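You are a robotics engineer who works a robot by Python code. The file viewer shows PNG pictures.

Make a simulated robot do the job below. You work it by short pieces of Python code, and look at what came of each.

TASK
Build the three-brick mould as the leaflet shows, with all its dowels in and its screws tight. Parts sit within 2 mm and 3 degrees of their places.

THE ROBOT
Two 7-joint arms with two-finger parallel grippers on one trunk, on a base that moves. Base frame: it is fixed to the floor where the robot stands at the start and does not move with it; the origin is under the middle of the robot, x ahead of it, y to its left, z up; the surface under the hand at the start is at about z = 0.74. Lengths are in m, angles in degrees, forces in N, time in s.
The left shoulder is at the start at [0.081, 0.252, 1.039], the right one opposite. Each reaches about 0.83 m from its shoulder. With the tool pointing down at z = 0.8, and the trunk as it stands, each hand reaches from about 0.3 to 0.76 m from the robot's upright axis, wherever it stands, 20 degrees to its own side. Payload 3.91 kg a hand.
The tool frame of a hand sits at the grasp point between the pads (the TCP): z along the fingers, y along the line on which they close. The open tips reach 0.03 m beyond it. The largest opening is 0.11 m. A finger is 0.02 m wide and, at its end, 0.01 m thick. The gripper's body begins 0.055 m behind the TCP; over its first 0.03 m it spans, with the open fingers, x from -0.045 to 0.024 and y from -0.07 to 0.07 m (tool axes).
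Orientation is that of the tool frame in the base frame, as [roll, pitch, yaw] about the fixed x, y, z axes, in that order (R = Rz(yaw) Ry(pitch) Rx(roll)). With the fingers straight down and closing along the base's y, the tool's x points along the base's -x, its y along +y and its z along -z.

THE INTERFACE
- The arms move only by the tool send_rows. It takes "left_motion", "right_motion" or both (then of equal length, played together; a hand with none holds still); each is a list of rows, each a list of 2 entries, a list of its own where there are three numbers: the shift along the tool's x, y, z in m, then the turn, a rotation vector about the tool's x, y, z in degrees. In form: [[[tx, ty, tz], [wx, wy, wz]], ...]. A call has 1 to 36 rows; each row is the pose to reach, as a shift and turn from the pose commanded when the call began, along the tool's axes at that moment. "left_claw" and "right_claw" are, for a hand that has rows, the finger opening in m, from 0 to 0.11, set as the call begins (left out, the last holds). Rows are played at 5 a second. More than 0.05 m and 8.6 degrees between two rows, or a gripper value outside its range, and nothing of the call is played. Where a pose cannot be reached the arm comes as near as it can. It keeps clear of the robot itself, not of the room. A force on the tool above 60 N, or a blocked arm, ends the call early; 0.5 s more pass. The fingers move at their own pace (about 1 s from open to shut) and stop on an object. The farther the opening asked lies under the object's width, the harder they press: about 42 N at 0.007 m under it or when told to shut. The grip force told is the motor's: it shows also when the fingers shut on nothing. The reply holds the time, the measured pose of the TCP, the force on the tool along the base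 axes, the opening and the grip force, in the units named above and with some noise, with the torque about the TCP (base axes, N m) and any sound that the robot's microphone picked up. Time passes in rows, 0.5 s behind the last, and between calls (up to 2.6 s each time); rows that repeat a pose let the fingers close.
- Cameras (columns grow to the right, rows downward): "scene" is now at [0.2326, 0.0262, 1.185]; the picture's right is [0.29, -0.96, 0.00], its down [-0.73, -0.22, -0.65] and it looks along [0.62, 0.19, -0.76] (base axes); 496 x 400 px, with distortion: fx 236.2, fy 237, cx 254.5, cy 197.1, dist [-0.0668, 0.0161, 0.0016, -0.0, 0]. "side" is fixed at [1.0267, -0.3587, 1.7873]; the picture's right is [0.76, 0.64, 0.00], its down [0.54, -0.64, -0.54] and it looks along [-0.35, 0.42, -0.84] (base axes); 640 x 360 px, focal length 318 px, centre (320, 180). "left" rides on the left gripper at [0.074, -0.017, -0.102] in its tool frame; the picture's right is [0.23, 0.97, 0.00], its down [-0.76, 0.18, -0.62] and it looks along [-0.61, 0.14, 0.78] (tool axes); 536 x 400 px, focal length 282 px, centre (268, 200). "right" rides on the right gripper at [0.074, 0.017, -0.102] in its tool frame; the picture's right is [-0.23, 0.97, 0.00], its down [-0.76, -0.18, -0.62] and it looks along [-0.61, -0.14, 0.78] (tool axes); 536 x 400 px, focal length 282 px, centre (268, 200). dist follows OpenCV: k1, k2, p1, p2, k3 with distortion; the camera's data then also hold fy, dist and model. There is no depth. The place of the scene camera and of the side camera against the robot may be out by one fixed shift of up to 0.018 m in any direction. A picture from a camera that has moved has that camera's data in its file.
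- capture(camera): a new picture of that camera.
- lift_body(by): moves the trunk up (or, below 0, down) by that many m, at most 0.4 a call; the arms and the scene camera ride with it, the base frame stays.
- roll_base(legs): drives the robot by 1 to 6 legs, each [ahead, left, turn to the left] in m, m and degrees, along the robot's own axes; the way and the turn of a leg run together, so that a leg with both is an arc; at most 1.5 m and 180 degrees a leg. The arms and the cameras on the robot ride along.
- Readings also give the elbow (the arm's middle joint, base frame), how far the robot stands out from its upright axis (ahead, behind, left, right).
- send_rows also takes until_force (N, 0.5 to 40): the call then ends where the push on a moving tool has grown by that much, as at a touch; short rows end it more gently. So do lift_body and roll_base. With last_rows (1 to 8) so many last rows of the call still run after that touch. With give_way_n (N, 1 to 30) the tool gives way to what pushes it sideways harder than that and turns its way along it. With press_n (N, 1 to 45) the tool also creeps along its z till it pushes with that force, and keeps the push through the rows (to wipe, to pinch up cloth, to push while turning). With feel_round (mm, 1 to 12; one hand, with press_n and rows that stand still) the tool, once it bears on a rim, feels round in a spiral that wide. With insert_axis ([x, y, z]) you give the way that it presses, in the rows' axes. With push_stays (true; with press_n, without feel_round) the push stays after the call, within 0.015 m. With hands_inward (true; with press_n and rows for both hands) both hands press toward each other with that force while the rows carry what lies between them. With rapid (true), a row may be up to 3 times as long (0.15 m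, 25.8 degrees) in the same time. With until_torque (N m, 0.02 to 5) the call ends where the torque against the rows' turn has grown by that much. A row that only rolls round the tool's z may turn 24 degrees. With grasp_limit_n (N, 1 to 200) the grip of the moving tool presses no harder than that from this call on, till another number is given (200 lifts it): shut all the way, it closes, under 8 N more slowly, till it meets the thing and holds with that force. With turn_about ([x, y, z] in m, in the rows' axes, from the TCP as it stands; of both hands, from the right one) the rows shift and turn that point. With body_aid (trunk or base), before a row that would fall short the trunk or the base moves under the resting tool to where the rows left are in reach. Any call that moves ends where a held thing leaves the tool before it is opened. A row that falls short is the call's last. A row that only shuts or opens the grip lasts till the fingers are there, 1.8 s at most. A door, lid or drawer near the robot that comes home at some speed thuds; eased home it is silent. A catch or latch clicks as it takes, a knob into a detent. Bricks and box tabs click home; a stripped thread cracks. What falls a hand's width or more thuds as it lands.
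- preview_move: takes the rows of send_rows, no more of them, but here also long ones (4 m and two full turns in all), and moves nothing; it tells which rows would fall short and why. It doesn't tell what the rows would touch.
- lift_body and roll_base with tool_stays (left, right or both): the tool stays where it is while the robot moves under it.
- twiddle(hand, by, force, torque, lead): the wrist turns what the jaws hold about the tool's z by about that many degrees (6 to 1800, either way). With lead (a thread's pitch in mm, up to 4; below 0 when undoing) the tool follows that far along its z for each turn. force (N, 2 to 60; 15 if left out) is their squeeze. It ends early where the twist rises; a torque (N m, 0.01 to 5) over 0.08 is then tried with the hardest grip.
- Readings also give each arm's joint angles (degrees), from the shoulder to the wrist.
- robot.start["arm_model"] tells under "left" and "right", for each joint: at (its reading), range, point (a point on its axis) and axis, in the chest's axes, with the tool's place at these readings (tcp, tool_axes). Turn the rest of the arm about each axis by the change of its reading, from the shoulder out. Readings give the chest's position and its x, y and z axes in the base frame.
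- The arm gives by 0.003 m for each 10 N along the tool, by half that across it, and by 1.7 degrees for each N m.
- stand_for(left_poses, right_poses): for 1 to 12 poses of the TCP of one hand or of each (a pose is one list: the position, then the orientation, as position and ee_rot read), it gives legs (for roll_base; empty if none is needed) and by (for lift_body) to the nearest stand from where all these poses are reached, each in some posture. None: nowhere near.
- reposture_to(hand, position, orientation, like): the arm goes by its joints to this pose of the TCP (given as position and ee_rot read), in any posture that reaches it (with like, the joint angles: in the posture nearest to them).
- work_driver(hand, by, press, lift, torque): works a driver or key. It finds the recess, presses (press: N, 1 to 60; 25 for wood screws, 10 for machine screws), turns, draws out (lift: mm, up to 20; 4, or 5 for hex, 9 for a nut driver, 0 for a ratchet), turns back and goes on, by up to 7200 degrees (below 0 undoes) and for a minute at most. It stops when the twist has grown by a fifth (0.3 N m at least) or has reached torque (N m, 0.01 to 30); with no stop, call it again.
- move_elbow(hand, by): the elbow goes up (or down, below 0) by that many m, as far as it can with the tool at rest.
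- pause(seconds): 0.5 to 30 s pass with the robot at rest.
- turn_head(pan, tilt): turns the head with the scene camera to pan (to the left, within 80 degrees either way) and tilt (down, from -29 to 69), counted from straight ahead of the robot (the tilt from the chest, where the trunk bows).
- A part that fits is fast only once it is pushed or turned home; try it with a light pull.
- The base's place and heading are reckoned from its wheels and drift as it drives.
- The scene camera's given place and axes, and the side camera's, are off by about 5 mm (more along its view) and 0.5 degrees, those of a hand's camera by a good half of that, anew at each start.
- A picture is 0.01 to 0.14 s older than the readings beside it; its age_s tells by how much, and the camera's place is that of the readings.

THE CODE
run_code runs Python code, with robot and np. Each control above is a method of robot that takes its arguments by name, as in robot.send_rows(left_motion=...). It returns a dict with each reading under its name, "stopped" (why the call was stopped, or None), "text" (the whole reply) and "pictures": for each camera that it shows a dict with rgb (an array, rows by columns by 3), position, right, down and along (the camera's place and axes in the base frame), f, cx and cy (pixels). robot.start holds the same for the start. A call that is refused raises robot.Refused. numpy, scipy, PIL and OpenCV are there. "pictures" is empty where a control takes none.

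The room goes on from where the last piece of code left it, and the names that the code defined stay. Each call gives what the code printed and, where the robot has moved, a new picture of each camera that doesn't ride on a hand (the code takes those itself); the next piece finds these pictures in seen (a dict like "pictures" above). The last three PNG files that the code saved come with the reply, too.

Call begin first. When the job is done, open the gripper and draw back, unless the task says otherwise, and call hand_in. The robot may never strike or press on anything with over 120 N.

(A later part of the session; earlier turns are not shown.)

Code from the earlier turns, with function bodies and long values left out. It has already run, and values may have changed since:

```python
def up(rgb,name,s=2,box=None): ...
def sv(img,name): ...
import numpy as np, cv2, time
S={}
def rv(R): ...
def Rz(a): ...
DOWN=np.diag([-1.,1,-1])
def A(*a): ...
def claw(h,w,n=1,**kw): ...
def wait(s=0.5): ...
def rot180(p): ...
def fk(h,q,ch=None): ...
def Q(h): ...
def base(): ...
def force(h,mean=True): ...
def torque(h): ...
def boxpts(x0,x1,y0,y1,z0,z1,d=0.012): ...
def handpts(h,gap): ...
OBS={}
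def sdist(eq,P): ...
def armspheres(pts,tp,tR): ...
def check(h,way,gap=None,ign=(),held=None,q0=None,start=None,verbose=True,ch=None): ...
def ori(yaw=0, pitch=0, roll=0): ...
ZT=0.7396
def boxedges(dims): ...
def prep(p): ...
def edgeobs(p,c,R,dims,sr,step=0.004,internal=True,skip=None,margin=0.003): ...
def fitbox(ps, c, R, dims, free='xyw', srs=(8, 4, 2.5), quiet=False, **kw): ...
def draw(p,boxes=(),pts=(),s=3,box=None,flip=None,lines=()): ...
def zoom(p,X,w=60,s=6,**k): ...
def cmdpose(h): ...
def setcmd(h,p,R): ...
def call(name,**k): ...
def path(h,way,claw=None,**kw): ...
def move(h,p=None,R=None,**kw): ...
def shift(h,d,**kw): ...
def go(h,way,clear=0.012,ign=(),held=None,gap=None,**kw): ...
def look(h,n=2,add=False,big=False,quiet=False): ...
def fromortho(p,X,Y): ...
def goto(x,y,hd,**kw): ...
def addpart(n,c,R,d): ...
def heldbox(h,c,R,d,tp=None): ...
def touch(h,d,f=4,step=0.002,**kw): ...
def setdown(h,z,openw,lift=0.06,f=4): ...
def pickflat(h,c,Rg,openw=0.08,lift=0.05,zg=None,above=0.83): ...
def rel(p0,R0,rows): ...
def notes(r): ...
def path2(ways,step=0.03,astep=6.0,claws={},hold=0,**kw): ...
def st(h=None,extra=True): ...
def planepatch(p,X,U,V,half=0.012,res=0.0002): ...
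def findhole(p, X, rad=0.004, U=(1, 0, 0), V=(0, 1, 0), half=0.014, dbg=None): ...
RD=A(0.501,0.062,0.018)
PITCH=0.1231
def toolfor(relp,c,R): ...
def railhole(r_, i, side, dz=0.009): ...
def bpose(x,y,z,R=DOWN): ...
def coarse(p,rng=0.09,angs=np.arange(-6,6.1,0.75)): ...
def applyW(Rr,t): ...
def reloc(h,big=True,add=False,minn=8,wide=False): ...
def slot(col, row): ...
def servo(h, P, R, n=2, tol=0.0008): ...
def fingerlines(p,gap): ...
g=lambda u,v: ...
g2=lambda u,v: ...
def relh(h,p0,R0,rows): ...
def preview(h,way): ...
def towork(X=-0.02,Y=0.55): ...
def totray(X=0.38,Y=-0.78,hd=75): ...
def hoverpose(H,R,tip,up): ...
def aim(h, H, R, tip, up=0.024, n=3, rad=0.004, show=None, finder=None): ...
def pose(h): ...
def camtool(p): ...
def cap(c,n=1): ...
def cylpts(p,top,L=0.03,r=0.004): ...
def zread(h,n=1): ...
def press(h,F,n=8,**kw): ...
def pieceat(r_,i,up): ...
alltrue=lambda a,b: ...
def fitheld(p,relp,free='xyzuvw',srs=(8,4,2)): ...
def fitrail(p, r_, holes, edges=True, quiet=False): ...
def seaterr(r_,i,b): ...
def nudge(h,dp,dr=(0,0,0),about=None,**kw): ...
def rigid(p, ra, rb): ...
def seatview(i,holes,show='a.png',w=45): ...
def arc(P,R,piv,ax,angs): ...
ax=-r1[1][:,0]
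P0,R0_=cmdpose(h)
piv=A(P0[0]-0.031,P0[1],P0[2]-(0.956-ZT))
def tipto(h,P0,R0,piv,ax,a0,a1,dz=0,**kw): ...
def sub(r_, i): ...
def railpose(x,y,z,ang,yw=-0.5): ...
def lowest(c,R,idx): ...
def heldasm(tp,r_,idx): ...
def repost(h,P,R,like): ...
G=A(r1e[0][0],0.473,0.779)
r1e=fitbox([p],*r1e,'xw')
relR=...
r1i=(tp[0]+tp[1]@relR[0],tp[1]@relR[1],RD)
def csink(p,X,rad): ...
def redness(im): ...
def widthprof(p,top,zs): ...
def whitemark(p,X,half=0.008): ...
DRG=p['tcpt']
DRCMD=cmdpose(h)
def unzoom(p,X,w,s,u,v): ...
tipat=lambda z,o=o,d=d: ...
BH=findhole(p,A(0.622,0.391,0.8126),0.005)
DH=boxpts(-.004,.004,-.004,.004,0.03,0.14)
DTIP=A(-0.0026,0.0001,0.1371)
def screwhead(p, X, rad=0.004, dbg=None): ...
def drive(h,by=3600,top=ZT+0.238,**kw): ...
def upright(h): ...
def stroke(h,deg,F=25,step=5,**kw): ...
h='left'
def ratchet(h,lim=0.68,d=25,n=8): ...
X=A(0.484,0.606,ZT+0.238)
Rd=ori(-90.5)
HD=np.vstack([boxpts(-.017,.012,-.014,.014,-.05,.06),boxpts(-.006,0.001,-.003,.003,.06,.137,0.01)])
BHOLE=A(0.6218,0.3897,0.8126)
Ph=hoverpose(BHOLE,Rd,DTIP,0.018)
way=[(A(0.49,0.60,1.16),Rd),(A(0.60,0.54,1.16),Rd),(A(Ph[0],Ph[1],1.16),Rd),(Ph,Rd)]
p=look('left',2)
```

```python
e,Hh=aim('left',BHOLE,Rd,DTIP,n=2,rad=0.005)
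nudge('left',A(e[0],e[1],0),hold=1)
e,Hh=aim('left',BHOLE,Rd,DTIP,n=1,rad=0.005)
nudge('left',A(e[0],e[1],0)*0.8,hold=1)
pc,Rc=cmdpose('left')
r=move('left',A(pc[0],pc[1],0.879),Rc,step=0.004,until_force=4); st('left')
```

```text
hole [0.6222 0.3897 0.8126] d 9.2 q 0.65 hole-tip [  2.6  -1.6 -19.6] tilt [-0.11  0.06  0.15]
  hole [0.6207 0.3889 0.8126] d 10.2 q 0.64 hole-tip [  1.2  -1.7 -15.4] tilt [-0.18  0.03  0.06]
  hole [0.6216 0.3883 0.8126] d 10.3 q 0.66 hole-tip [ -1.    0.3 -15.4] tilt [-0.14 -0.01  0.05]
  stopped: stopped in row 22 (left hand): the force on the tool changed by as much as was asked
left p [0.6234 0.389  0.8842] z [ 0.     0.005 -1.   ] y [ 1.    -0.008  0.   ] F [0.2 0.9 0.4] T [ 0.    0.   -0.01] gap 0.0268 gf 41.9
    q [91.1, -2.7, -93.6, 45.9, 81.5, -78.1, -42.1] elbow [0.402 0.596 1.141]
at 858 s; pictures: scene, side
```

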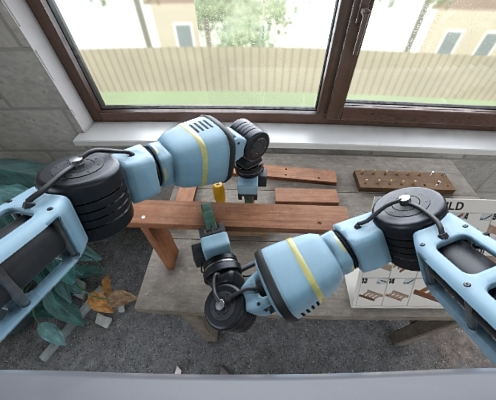

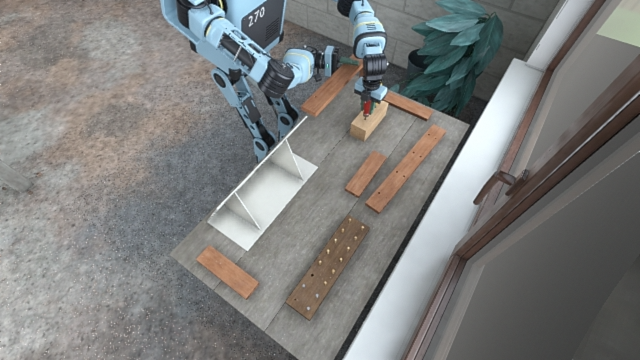

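```python
claw('left',0.05,2)
pc,Rc=cmdpose('left')
go('left',[(A(pc[0],pc[1],1.06),Rc)],ign=('drivers',),clear=0.008,step=0.015)
p=look('left',2); sv(zoom(p,BHOLE+A(0,0,0.08),90,4),'a.png')
go('left',[(A(0.60,0.54,1.12),Rc),(A(0.45,0.74,1.12),ori(0))],clear=0.01); st()
tp=pose('right'); rnow=(tp[0]+tp[1]@relR[0],tp[1]@relR[1],RD); print(rnow[0],rv(rnow[1]@railpose(0,0,0,180)[1].T))
print(r1e, r1i, G, piv, ax, P0, R0_)
```

```text
loc left n 274 inl 265 med 0.05 d [-1.43  1.1   0.59  0.05 -0.09 -0.07]
left p [0.4506 0.7417 1.1178] z [ 0.003 -0.005 -1.   ] y [ 0.004  1.    -0.005] F [0.6 0.7 0.7] T [-0.03 -0.01  0.  ] gap 0.0499 gf 0.1
    q [110.8, 69.3, -81.4, 115.1, 97.6, -101.3, 45.0] elbow [0.219 0.936 1.242]
right p [0.4908 0.4688 0.9678] z [0.943 0.333 0.003] y [-0.     0.011 -1.   ] F [-0.4  0.3 -4.1] T [ 0.05  0.02 -0.01] gap 0.0179 gf 42.2
    q [83.2, 4.8, -117.5, 104.9, -29.9, -93.1, 20.7] elbow [0.4   0.135 1.087]
[0.4989 0.4222 0.9681] [ 0.5233 -0.0808 -0.1538]
(array([0.4652, 0.4252, 0.7706]), array([[ 0.0054, -0.    , -1.    ],
       [ 1.    ,  0.    ,  0.0054],
       [ 0.    , -1.    ,  0.    ]]), array([0.501, 0.062, 0.018])) (array([0.5014, 0.4264, 0.9686]), array([[ 0.0114,  0.9999,  0.0054],
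       [ 0.9999, -0.0114,  0.0031],
       [ 0.0032,  0.0054, -1.    ]]), array([0.501, 0.062, 0.018])) [0.4655 0.473  0.779 ] [0.4749 0.6072 0.7403] [-0.0064 -1.     -0.    ] [0.5059 0.6072 0.9567] [[-1.      0.0049 -0.0013]
 [ 0.0049  1.      0.0001]
 [ 0.0013  0.0001 -1.    ]]
at 867 s; pictures: scene, side, a.png
```

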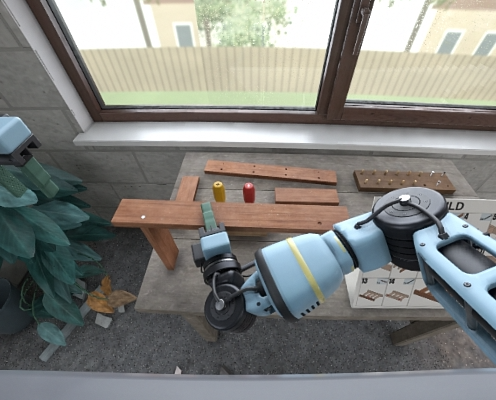

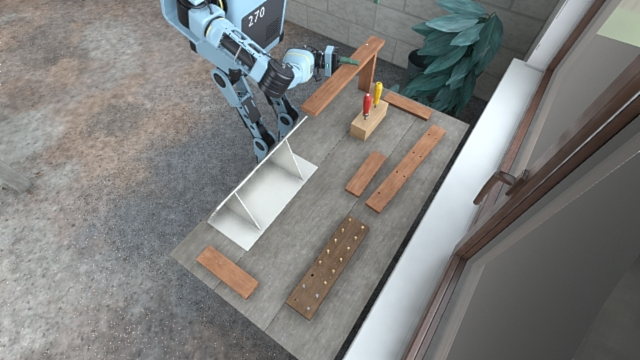

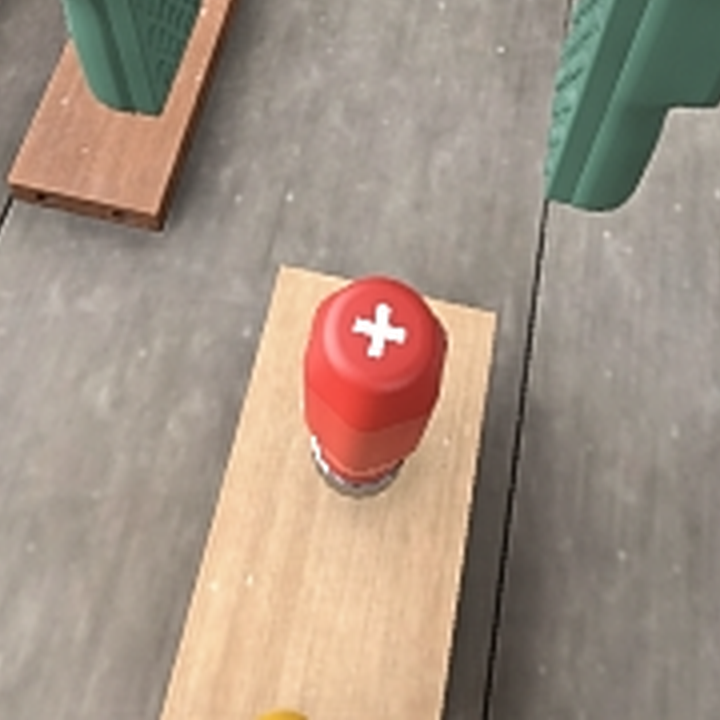

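```python
shift('right',[0,0,0.015],step=0.005,hold=2); st('right',False)
b=base(); goto(-0.025,0.38,b[2],tool_stays='right'); st(); print(base())
HB=heldasm(pose('right'),(lambda tp:(tp[0]+tp[1]@relR[0],tp[1]@relR[1],RD))(pose('right')),[0])
def flipway(a0,a1,x0,x1,idx,y=0.423,clr=0.015,yw=-0.4):
    way=[]
    for a in np.linspace(a0,a1,19):
        x=x0+(x1-x0)*(a-a0)/(a1-a0); c,R=railpose(x,y,0,a,yw); z=ZT+clr-lowest(c,R,idx)[0]
        way.append(toolfor(relR,A(x,y,z),R))
    return way
way=flipway(180,90,0.499,0.465,[0])
print(check('right',way,held=HB,ign=('r1','piece'))); print(preview('right',way))
```

```text
right p [0.4901 0.4698 0.9811] z [0.944 0.331 0.003] y [-0.001  0.013 -1.   ] F [ 0.1 -0.4 -5.1] T [-0.05  0.04 -0.05] gap 0.0179 gf 42.8
left p [0.3708 0.7408 1.1182] z [ 0.002 -0.002 -1.   ] y [ 0.008  1.    -0.002] F [-0.7  0.8 -0.2] T [ 0.03  0.03 -0.03] gap 0.0499 gf 0.2
    q [110.8, 69.3, -81.4, 115.1, 97.7, -101.3, 44.9] elbow [0.138 0.937 1.243]
right p [0.4922 0.4672 0.9813] z [0.944 0.33  0.003] y [-0.001  0.013 -1.   ] F [-0.  -0.3 -4.6] T [-0.06  0.06  0.  ] gap 0.0179 gf 42.2
    q [87.4, 6.4, -113.7, 95.4, -26.3, -80.1, 23.5] elbow [0.324 0.124 1.112]
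[-0.0244  0.3786  1.1479]
  check right ikfail 0 q [ 79.   1. -95.  59.  81. -55. -31.] [('table/held', 0.015), ('table/fing', 0.023), ('leaflet/held', 0.044), ('block/body', 0.049)]
(np.float64(0.014779627387462302), 0, array([ 79.4703,   1.3166, -95.2362,  58.8602,  80.7004, -54.5586, -31.1046]))
every row is in reach
at 870 s; pictures: scene, side
```

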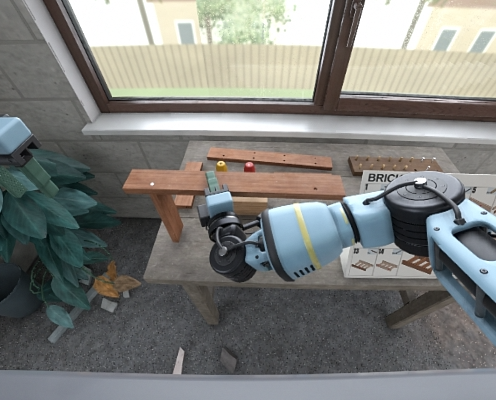

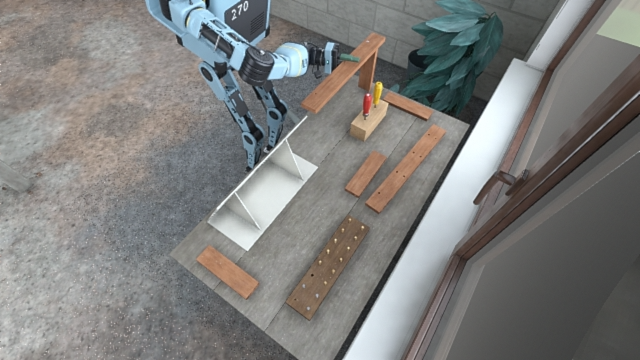

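```python
r=path('right',way,hold=2); st('right')
pc,Rc=cmdpose('right')
r=move('right',pc+A(0,0,-0.020),Rc,step=0.002,until_force=4); wait(0.5); st('right',False)
tp=pose('right'); rnow=(tp[0]+tp[1]@relR[0],tp[1]@relR[1],RD); print(rnow[0],rv(rnow[1]@railpose(0,0,0,90)[1].T))
```

```text
right p [0.4629 0.4689 0.7946] z [ 0.004  0.342 -0.94 ] y [-1.     0.008 -0.002] F [ 0.2 -0.1 -5.9] T [-0.05 -0.16  0.03] gap 0.0179 gf 42.2
    q [78.6, 1.2, -93.6, 59.4, 78.5, -55.6, -30.4] elbow [0.307 0.157 1.072]
  stopped: stopped in row 11 (right hand): the force on the tool changed by as much as was asked
right p [0.4646 0.4705 0.7793] z [-0.001  0.345 -0.938] y [-1.     0.007  0.003] F [-0.4 -0.7 -2.4] T [ 0.14 -0.2   0.03] gap 0.0179 gf 42.4
[0.4651 0.4241 0.7705] [0.1009 0.0929 0.2248]
at 878 s; pictures: scene, side
```

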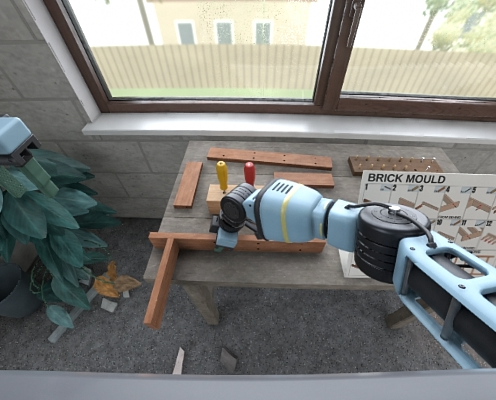

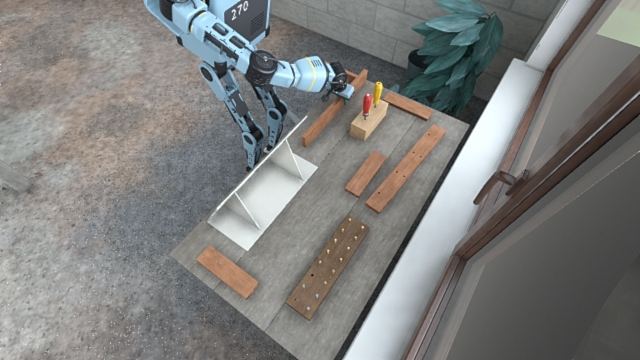

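```python
nudge('right',A(0,0,-0.001),hold=1); st('right',False)
claw('right',0.05,2)
r1e=(A(rnow[0][0],rnow[0][1],ZT+0.031),railpose(0,0,0,90,-0.2)[1],RD)
addpart('r1',*r1e); addpart('piece',*sub(r1e,0))
pc,Rc=cmdpose('right')
go('right',[(pc-Rc[:,2]*0.08,Rc)],ign=('r1',),step=0.012)
go('right',[(A(0.45,0.33,0.98),ori(60,0,10)),(A(0.45,0.30,1.11),ori(0))]); st('right')
b=base(); goto(-0.12,0.34,0); r=call('lift_body',by=1.17-S['chest position'][2]); print(base(),S['chest position'])
p=reloc('right',wide=True); st()
up(rot180(p) if False else p['rgb'][::-1,::-1].copy(),'a.png',1.5)
```

```text
right p [0.4645 0.4706 0.7793] z [ 0.001  0.345 -0.938] y [-1.     0.007  0.002] F [ 0.6 -0.8 -1.4] T [-0.   -0.19  0.04] gap 0.0179 gf 41.7
right p [0.4484 0.3022 1.111 ] z [-0.002 -0.003 -1.   ] y [ 0.001  1.    -0.003] F [ 0.1 -0.6  0.9] T [ 0.02 -0.   -0.01] gap 0.0499 gf 0.1
    q [111.9, 25.1, -85.4, 95.3, 96.5, -96.9, 72.3] elbow [0.328 0.019 1.262]
[-0.122   0.3423  0.2479] [-0.1051, 0.3199, 1.1651]
  coarse z 33.3 ang 0.00 [ 3.  3. -0.]
  loc right n 243 inl 230 med 0.07 d [-0.4  -0.64  1.04  0.01  0.02  0.1 ]
left p [0.2814 0.6945 1.0593] z [ 0.003 -0.004 -1.   ] y [ 0.027  1.    -0.003] F [-0.  -0.1 -0.1] T [ 0.01 -0.01 -0.02] gap 0.0499 gf 0.0
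    q [91.6, 67.1, -44.5, 120.4, 94.4, -114.7, 48.9] elbow [0.08  0.895 1.114]
right p [0.3517 0.2559 1.0512] z [ 0.002 -0.    -1.   ] y [ 0.02  1.   -0.  ] F [ 0.4 -0.1 -1. ] T [-0.   -0.02  0.01] gap 0.0499 gf 0.1
    q [105.0, 22.1, -62.5, 101.6, 85.0, -114.9, 77.4] elbow [ 0.257 -0.01   1.116]
at 889 s; pictures: scene, side, a.png
```

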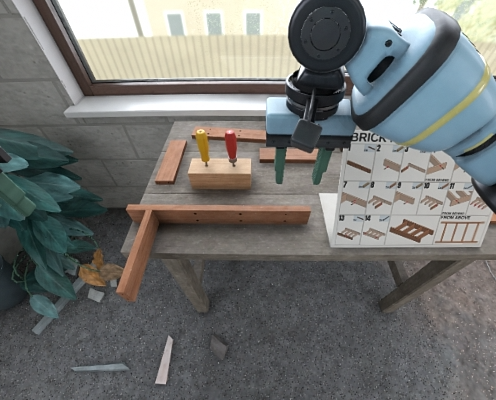

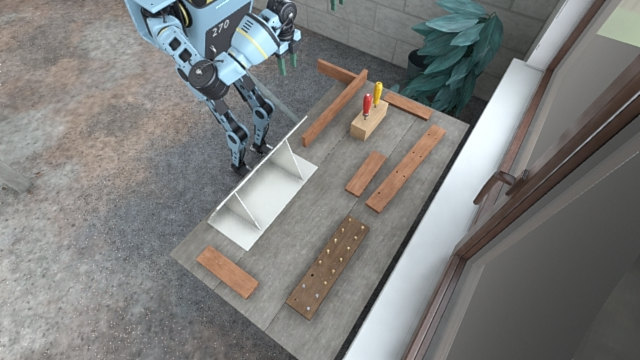

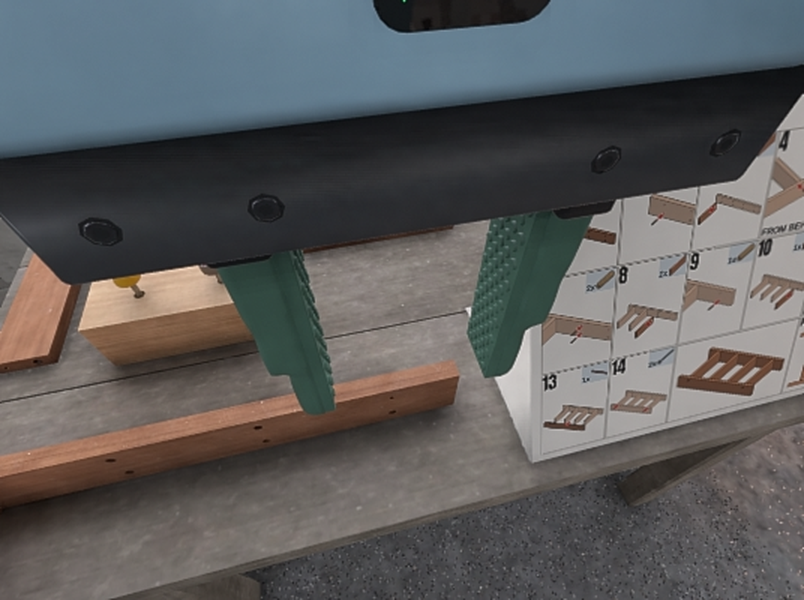

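```python
r1e=fitbox([p],*r1e,'xyw'); bB=sub(r1e,0); addpart('r1',*r1e); addpart('piece',*bB)
yw=rv(r1e[1]@railpose(0,0,0,90,0)[1].T)[2]; print('yaw',yw)
Gp=r1e[0]+r1e[1]@A(1.5*PITCH,0,0.208); Rg=Rz(yw)@ori(0,90,0); print(Gp)
way=[(A(0.38,0.62,1.02),ori(0,25,0)),(A(0.33,0.61,0.93),ori(0,65,0)),(Gp+A(0.01,0,0.075),Rg)]
print(check('left',way)); print(preview('left',way+[(Gp,Rg)]))
go('left',way); st('left')
p=cap('left',2); bb_=fitbox([p],*bB,'y',loose=alltrue); sv(draw(p,boxes=[r1e,bb_],s=2),'a.png')
```

```text
box c [0.4642 0.4258 0.7706] rv [-69.47 -69.    69.  ] dims [0.501 0.062 0.018] n 275 med 0.13 sd [0.06 0.23 0.03]
yaw -0.3883136437627103
[0.2575 0.6118 0.7706]
  check left ikfail 0 q [ 33.  61. -71. 127. -71. -71. 111.] [('piece/body', 0.024), ('piece/arm', 0.031), ('piece/fing', 0.034), ('piece/cam', 0.036)]
(np.float64(0.02400022966159543), 0, array([ 33.2378,  61.4443, -71.3773, 126.5514, -70.7955, -71.3885, 111.1827]))
every row is in reach
left p [0.2688 0.612  0.8443] z [ 1.    -0.008  0.001] y [ 0.008  1.    -0.001] F [-0.1 -0.2 -0.2] T [-0.03  0.    0.  ] gap 0.0499 gf 0.1
    q [36.5, 62.3, -75.5, 126.3, -70.6, -73.0, 112.7] elbow [-0.02   0.873  0.977]
  box c [0.3465 0.6088 0.7706] rv [90.  -0.3 -0.3] dims [0.22  0.062 0.018] n 13 med 0.20 sd [0.06]
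at 892 s; pictures: scene, side, a.png
```

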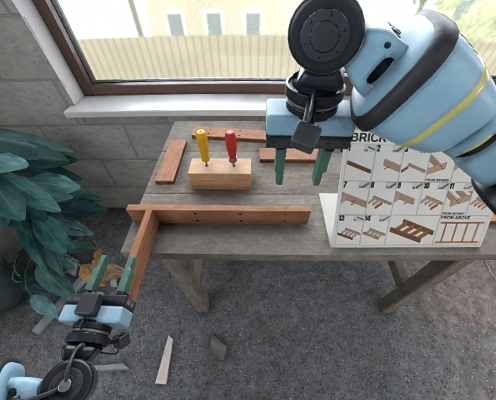

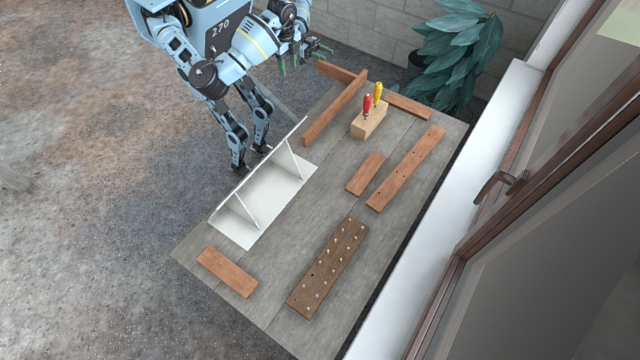

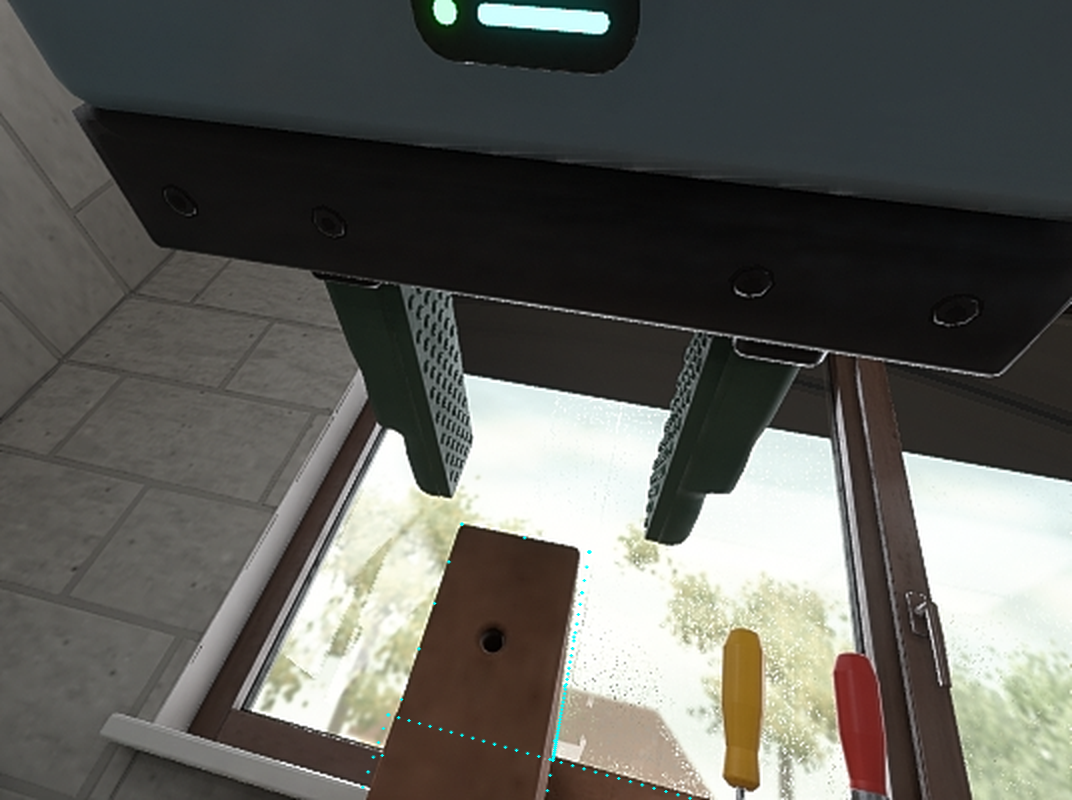

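```python
Gp[1]=0.6102
r=move('left',Gp+A(0,0,0.03),Rg,step=0.012); r=move('left',Gp,Rg,step=0.006,until_force=5)
assert not r['stopped']
claw('left',0,2); wait(0.5); st('left',False)
P0,R0_=cmdpose('left'); ax=Rz(yw)@A(0,1,0); piv=r1e[0]+Rz(yw)@A(0.009,1.5*PITCH,-0.031+0.0005)
for a0,a1 in((0,10),(10,30),(30,55),(55,78),(78,88)):
    r=tipto('left',P0,R0_,piv,ax,a0,a1)
    if r['stopped'] or np.linalg.norm(force('left'))>20: break
```

```text
left p [0.2569 0.6121 0.7695] z [ 1.    -0.008 -0.   ] y [ 0.008  1.    -0.003] F [ 0.1  0.  -0.2] T [-0.28  0.02  0.03] gap 0.0176 gf 42.3
10 left p [0.2662 0.6111 0.8064] z [ 0.984 -0.012 -0.179] y [ 0.011  1.    -0.005] F [ 0.8 -0.4 -0.7] T [-0.29  0.09 -0.02] gap 0.0176 gf 42.0
30 left p [0.3009 0.6111 0.8724] z [ 0.862 -0.007 -0.508] y [ 0.007  1.    -0.003] F [-0.1  0.5 -1.8] T [-0.29  0.33  0.02] gap 0.0176 gf 41.7
55 left p [0.3743 0.6094 0.9347] z [ 0.566 -0.008 -0.824] y [ 0.01   1.    -0.003] F [-1.  -0.7  0. ] T [-0.02  0.2  -0.01] gap 0.0176 gf 42.2
78 left p [0.4593 0.6084 0.9594] z [ 0.196 -0.002 -0.981] y [0.01 1.   0.  ] F [-1.1  0.5  3.8] T [-0.06  0.28  0.03] gap 0.0176 gf 42.0
88 left p [0.4978 0.6098 0.9583] z [ 0.026  0.002 -1.   ] y [0.008 1.    0.002] F [-0.1 -0.6  4. ] T [0.06 0.26 0.06] gap 0.0176 gf 41.5
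at 907 s; pictures: scene, side
```

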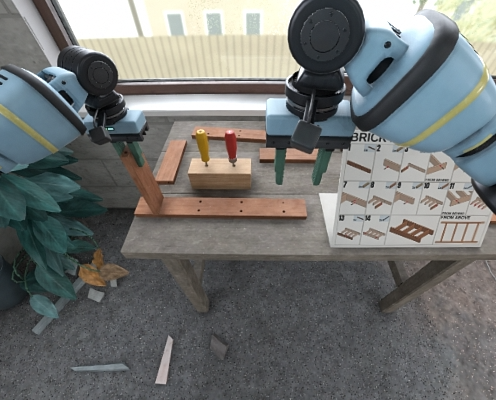

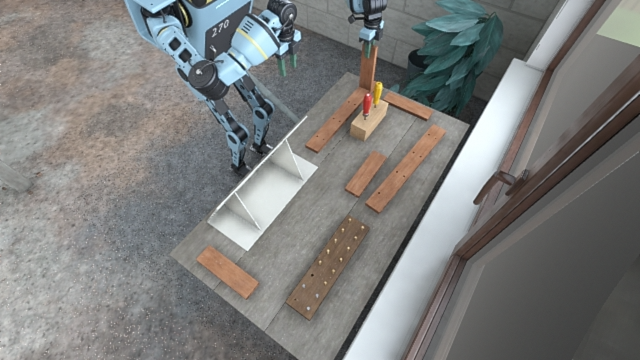

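```python
r=tipto('left',P0,R0_,piv,ax,88,89.6)
claw('left',0.05,2)
r1=(A(0.5045,0.4255,ZT+0.009),Rz(90+yw),RD); addpart('r1',*r1); addpart('piece',*sub(r1,0))
pc,Rc=cmdpose('left')
go('left',[(pc+A(0,0,0.08),Rc)],ign=('piece',),step=0.015)
go('left',[(A(0.42,0.64,1.10),ori(0)),bpose(0.40,0.33,1.12)])
def carry_check(pts,held={},verbose=True):
    # both arms as they stand, carried to these base poses
    b=base(); best={}
    for h in('left','right'):
        p0,R0=pose(h); tp,tR,js,axs=fk(h,Q(h)); sp=armspheres(js,p0,R0); hp=handpts(h,S[h+'_finger_gap'])
        P=np.vstack(list(hp.values())+([held[h]] if h in held else []))@R0.T+p0
        prev=b
        for t in pts:
            t=np.array(t,float); n=int(max(2,np.hypot(*(t-prev)[:2])/0.02,abs(t[2]-prev[2])/3))
            for s in np.linspace(0,1,n+1):
                c=prev+(t-prev)*s; Rr=Rz(c[2]-b[2]); tt=A(c[0],c[1],0)-Rr@A(b[0],b[1],0)
                for k,eq in OBS.items():
                    d=min(sdist(eq,P@Rr.T+tt).min(),(sdist(eq,sp[:,:3]@Rr.T+tt)-sp[:,3]).min()); best[(h,k)]=min(best.get((h,k),9),d)
            prev=t
    o=sorted(best.items(),key=lambda kv:kv[1])
    if verbose: print('  carry',[(k,round(float(v),3)) for k,v in o[:4]])
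    return o[0][1]
go('right',[bpose(0.50,-0.12,1.12),bpose(0.56,-0.23,1.12)]); st()
carry_check([(0.02,0.36,0),(0.06,-0.15,0),(0.06,-0.72,0),(0.06,-0.72,75),(0.38,-0.78,75)])
```

```text
89.6 left p [0.5029 0.6083 0.9586] z [-0.003  0.    -1.   ] y [ 0.01  1.   -0.  ] F [0.1 0.2 4.5] T [0.04 0.27 0.03] gap 0.0176 gf 42.4
left p [0.2804 0.6766 1.1188] z [-0.005  0.003 -1.   ] y [-0.001  1.     0.003] F [ 0.2  0.5 -0.4] T [ 0.    0.   -0.02] gap 0.0496 gf 0.1
    q [127.3, 67.5, -77.4, 117.6, 106.5, -109.4, 53.3] elbow [0.086 0.891 1.197]
right p [0.4423 0.1179 1.1209] z [-0.002 -0.004 -1.   ] y [-0.008  1.    -0.003] F [-0.5  0.   0. ] T [0.03 0.01 0.01] gap 0.0499 gf 0.0
    q [128.6, 35.5, -86.2, 80.7, 99.6, -103.8, 46.5] elbow [ 0.219 -0.079  1.23 ]
  carry [(('left', 'leaflet'), 0.067), (('right', 'leaflet'), 0.069), (('left', 'piece'), 0.111), (('right', 'window'), 0.112)]
at 915 s; pictures: scene, side
```

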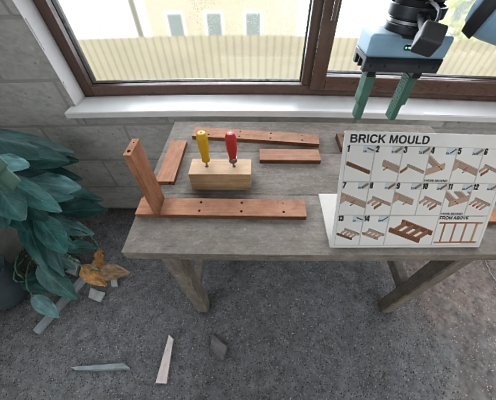

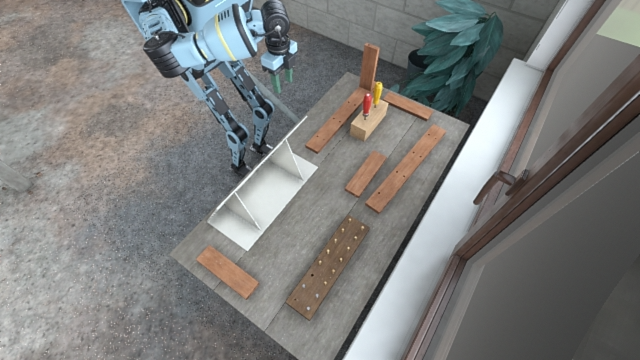

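```python
def relocp(h):
    b0=base(); p=reloc(h,wide=True); print('  drift',((base()-b0)*A(1000,1000,1)).round(1)); return p
goto(0.04,-0.15,0); print(base())
p=relocp('right'); print(base())
goto(0.06,-0.72,base()[2]); goto(0.06,-0.72,75); goto(0.38,-0.78,75); print(base())
p=relocp('right'); print(base()); st('right')
sv(draw(p,pts=[slot(c,r_) for c in range(8) for r_ in(0,1)],s=2),'a.png')
```

```text
[ 0.0492 -0.1602  0.25  ]
  coarse z 32.2 ang 0.00 [-4.  6. -0.]
  loc right n 316 inl 304 med 0.06 d [ 0.48  0.15 -0.57 -0.04 -0.05  0.09]
  drift [-3.9  5.3  0.1]
[ 0.0453 -0.1549  0.3369]
[ 0.3756 -0.7843 74.6369]
  coarse z 32.9 ang 2.25 [-25.  40.  -0.]
  loc right n 341 inl 334 med 0.05 d [ 0.48 -0.25  0.08  0.07 -0.04  0.24]
  drift [-1.2 23.1  2.5]
[ 0.3744 -0.7612 77.1282]
right p [ 0.7225 -0.2614  1.12  ] z [ 0.003 -0.002 -1.   ] y [-0.975  0.221 -0.003] F [ 0.4 -0.4  0.3] T [ 0.02  0.03 -0.01] gap 0.0499 gf 0.1
    q [128.6, 35.5, -86.2, 80.8, 99.6, -103.8, 46.6] elbow [ 0.86  -0.523  1.235]
at 934 s; pictures: scene, side, a.png
```

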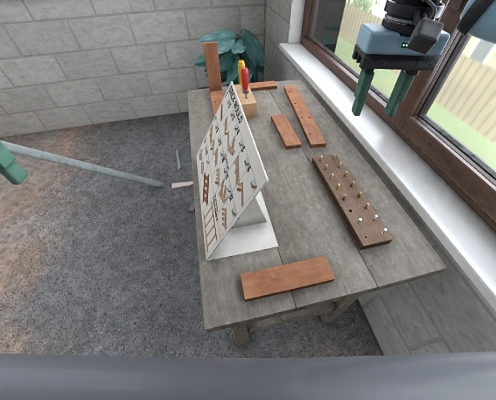

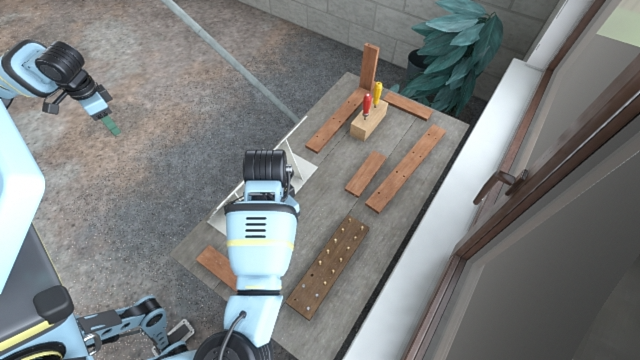

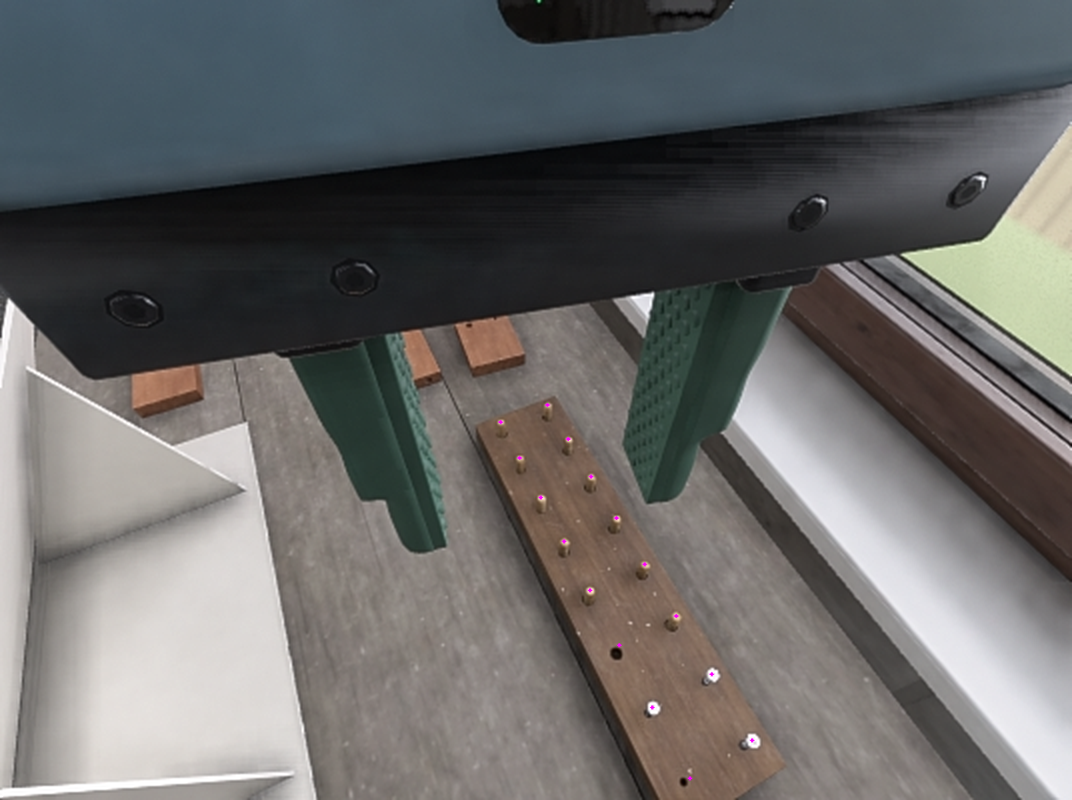

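```python
def overslot(h,col,row,yaw=75,zt=0.017,hov=0.022):
    T=slot(col,row); Rg=ori(yaw); P=T+A(0,0,zt)
    go(h,[(A(P[0]-0.02,P[1]-0.02,0.98),Rg),(P+A(0,0,hov+0.03),Rg)],claw=0.024,clear=0.008)
    move(h,P+A(0,0,hov),Rg,step=0.012,hold=1)
    p=servo(h,P+A(0,0,hov),Rg,n=3,tol=0.0007)
    tp,tR=p.get('tcpt',p['tcp']); sv(zoom(p,T,70,5,pts=[T,tp+tR@A(0,0,zt+hov)]),'a.png'); return p
p=overslot('right',5,1); st('right')
```

```text
servo err [-0.1 -0.8 -0.4] [0.05 0.14 0.1 ] 84
  servo err [-0.2 -0.7 -0.5] [0.02 0.12 0.11] 85
right p [ 0.8482 -0.2488  0.8233] z [ 0.004  0.001 -1.   ] y [-0.966  0.258 -0.003] F [-0.3  0.6  0.7] T [-0.04  0.06  0.02] gap 0.024 gf 0.1
    q [102.0, 40.5, -95.1, 65.4, 86.6, -74.1, 27.9] elbow [ 0.882 -0.544  1.099]
at 938 s; pictures: scene, side, a.png
```

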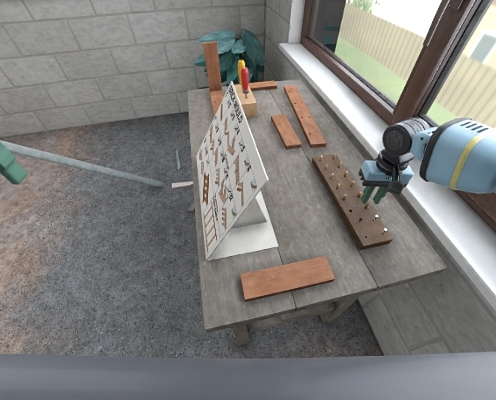

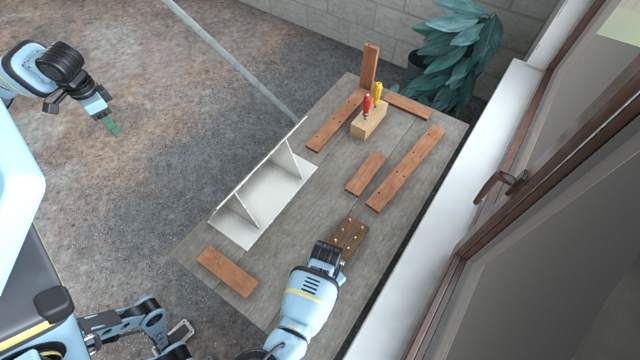

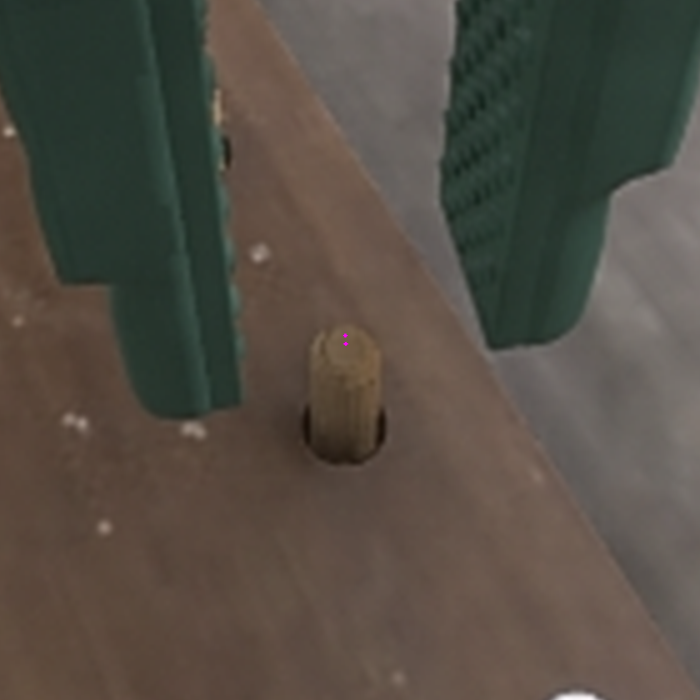

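```python
def grabslot(h,col,row,zt=0.017,hov=0.022,L=0.030):
    T=slot(col,row)
    r=shift(h,[0,0,-hov],step=0.006,until_force=4,hold=1)
    if r['stopped']: st(h); raise RuntimeError('touched')
    p=look(h,3,quiet=True); tp,tR=p.get('tcpt',p['tcp']); top=tR.T@(T-tp); print('  top in tool',(top*1000).round(1),'n',p.get('locn'))
    claw(h,0,2); st(h,False)
    shift(h,[0,0,0.018],step=0.004); st(h,False); shift(h,[0,0,0.06],step=0.015,hold=2); st(h,False)
    tip=A(top[0],0,top[2]+L)
    p=cap(h,3); tp,tR=p['tcp']
    sv(zoom(p,tp+tR@(tip-A(0,0,L/2)),40,9,pts=cylpts(p,A(top[0],0,top[2]),L)),'a.png')
    return tip
TIP=grabslot('right',5,1); print(TIP)
```

```text
top in tool [ 1.1 -0.4 16.7] n 64
right p [ 0.8457 -0.2476  0.8007] z [ 0.002  0.001 -1.   ] y [-0.966  0.258 -0.002] F [-0.  -0.2  0.1] T [-0.01  0.02  0.  ] gap 0.0061 gf 41.7
right p [ 0.8477 -0.248   0.819 ] z [ 0.002  0.001 -1.   ] y [-0.966  0.258 -0.002] F [-0.4  0.5 -1.2] T [-0.03 -0.03 -0.01] gap 0.0061 gf 42.2
right p [ 0.8464 -0.249   0.8784] z [ 0.002 -0.    -1.   ] y [-0.966  0.258 -0.002] F [-0.4  0.2  0. ] T [ 0.    0.03 -0.01] gap 0.0061 gf 42.0
[0.0011 0.     0.0467]
at 943 s; pictures: scene, side, a.png
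```

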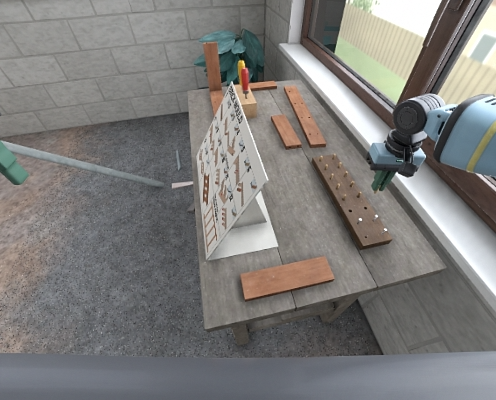

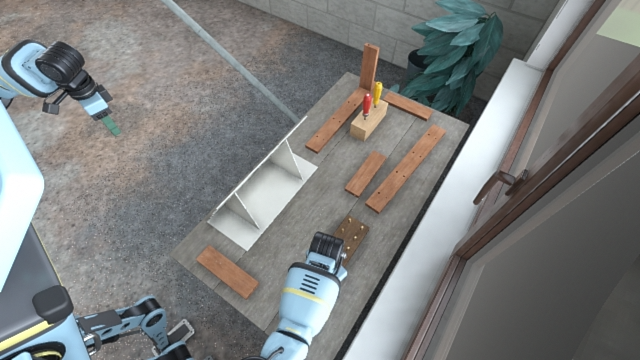

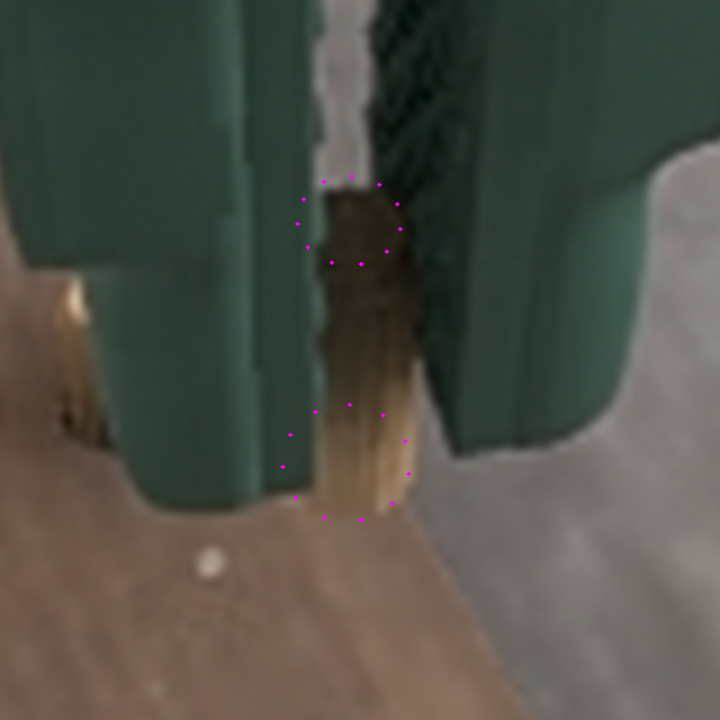

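```python
def turnto(hd,k=1.03):
    b=base(); d=(hd-b[2])/k
    if abs(d)<0.5: return
    r=call('roll_base',legs=[[0,0,float(d)]])
    if r['stopped']: raise RuntimeError('base stopped: '+r['stopped'])
    b2=base(); ex=(b2[2]-b[2])*(k-1); c=A(b2[0],b2[1],0); applyW(Rz(ex),c-Rz(ex)@c)
def slide(x,y,**kw): return goto(x,y,base()[2],**kw)
def park(h):
    P,R=bpose(0.56,-0.23,1.12) if h=='right' else bpose(0.40,0.33,1.12)
    pc,Rc=cmdpose(h); way=[(P,R)] if pc[2]>1.09 else [(A(pc[0],pc[1],1.10),Rc),(P,R)]
    return go(h,way,clear=0.008)
def back_to_work(X=0.02,Y=0.40):
    assert carry_check([(0.06,-0.72,base()[2]),(0.06,-0.72,0),(0.04,-0.15,0),(X,Y,0)])>0.04
    slide(0.06,-0.72); turnto(0); slide(0.02,-0.15); relocp('right'); turnto(0); slide(X,Y); print('base',base())
pc,Rc=cmdpose('right'); go('right',[(pc+A(-0.05,0,0.10),Rc),bpose(0.56,-0.23,1.12)])
back_to_work()
go('right',[(A(0.52,0.30,1.08),DOWN)]); p=relocp('right'); print(base())
r1=fitrail(p,r1,[(1,1),(1,-1),(2,1),(2,-1),(3,1)]); sv(draw(p,boxes=[r1,sub(r1,0)],s=2),'a.png')
```

```text
carry [(('left', 'leaflet'), 0.068), (('right', 'leaflet'), 0.069), (('left', 'piece'), 0.112), (('right', 'window'), 0.121)]
  coarse z 33.0 ang 0.75 [-1.  6. -0.]
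  loc right n 300 inl 295 med 0.05 d [-0.19  0.87 -0.1  -0.1  -0.04 -0.12]
  drift [-2.  -0.2  0.6]
base [ 0.0223  0.4012 -0.9008]
  coarse z 29.4 ang 0.75 [-0. -2. -0.]
  loc right n 286 inl 264 med 0.10 d [-0.56  0.71  0.35 -0.05 -0.01 -0.24]
  drift [-1.1 -6.7  0.5]
[ 0.0212  0.3944 -0.3951]
  rail right [0.504  0.4251 0.7486] yaw 89.08 holes 3
at 965 s; pictures: scene, side, a.png
```

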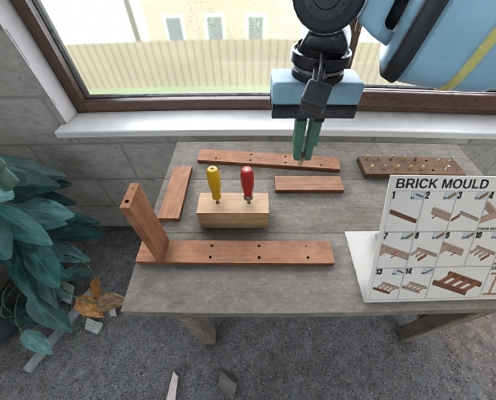

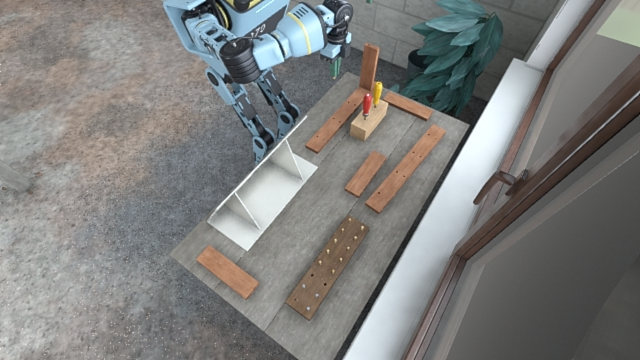

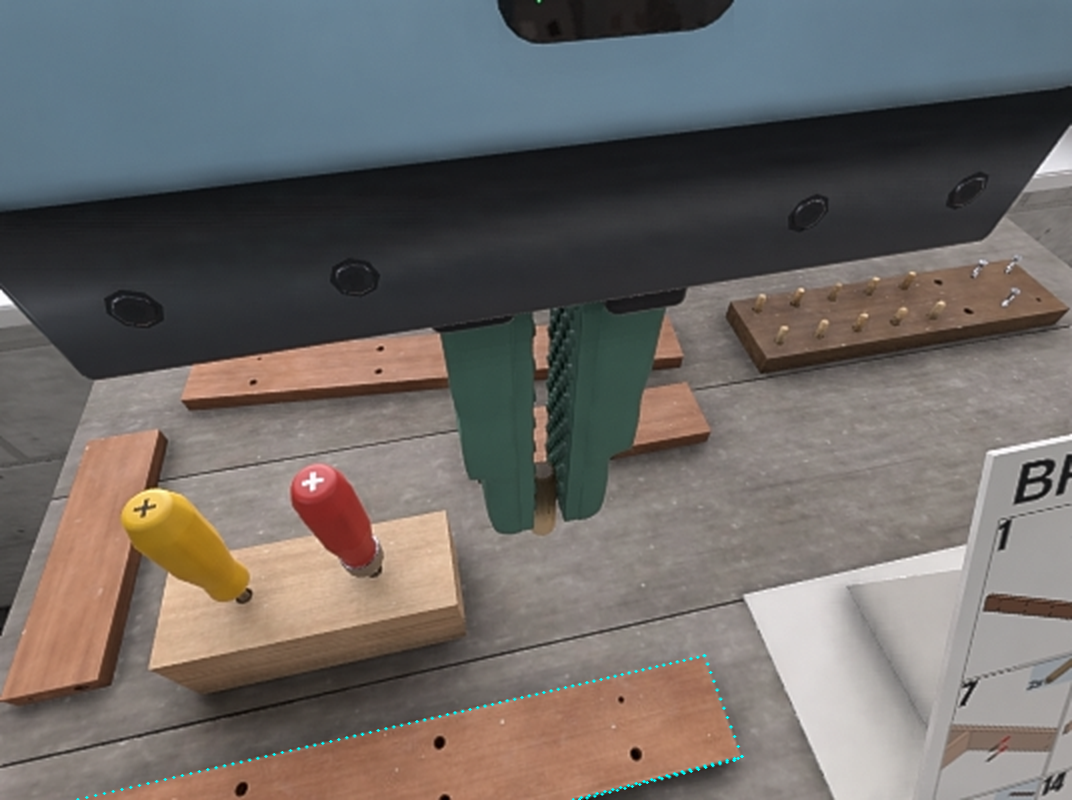

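```python
def dowelpts(tip): return boxpts(tip[0]-.004,tip[0]+.004,-.004,.004,0.02,tip[2],0.008)
def hoverhole(h,H,tip,R=DOWN,via=None,ign=(),up_=0.024,rad=0.004,finder=None):
    Ph=hoverpose(H,R,tip,up_); pc,Rc=cmdpose(h)
    way=(via or [])+[(A(Ph[0],Ph[1],max(pc[2]-0.05,Ph[2]+0.03)),R),(Ph+A(0,0,0.03),R)]
    go(h,way,held=dowelpts(tip),clear=0.008,ign=ign); move(h,Ph,R,step=0.012,hold=1)
    for it in range(3):
        e,H=aim(h,H,R,tip,n=2 if it==0 else 3,show='a.png',rad=rad,finder=finder); print('  e',(e*1000).round(2))
        if it and np.abs(e).max()<0.0006: nudge(h,A(e[0],e[1],0)*0.6); break
        nudge(h,A(e[0],e[1],0),hold=1)
    return H
H=hoverhole('right',railhole(r1,1,-1),TIP); st('right')
```

```text
hole [0.5201 0.4875 0.7576] d 7.6 q 0.78 hole-tip [ -2.1   0.9 -25.2] tilt [-0.26  0.1   0.19]
  hole [0.5204 0.487  0.7576] d 7.6 q 0.78 hole-tip [ -2.4   1.  -22.1] tilt [-0.31  0.06  0.24]
  e [-2.28  0.95]
  hole [0.5205 0.4871 0.7576] d 7.6 q 0.78 hole-tip [ -0.6  -0.1 -23. ] tilt [-0.31  0.16  0.29]
  hole [0.5197 0.488  0.7576] d 7.6 q 0.78 hole-tip [  0.7  -0.  -20.5] tilt [-0.27  0.05  0.26]
  hole [0.5196 0.4868 0.7576] d 7.6 q 0.79 hole-tip [  0.1  -0.3 -23.5] tilt [-0.33  0.16  0.19]
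  e [ 0.04 -0.12]
right p [0.5224 0.4863 0.8261] z [ 0.002  0.005 -1.   ] y [0.005 1.    0.005] F [0.3 0.4 0.8] T [ 0.02  0.02 -0.01] gap 0.0061 gf 41.5
    q [102.9, -7.2, -101.0, 62.9, 84.1, -76.2, 71.8] elbow [0.397 0.214 1.095]
at 972 s; pictures: scene, side, a.png
```

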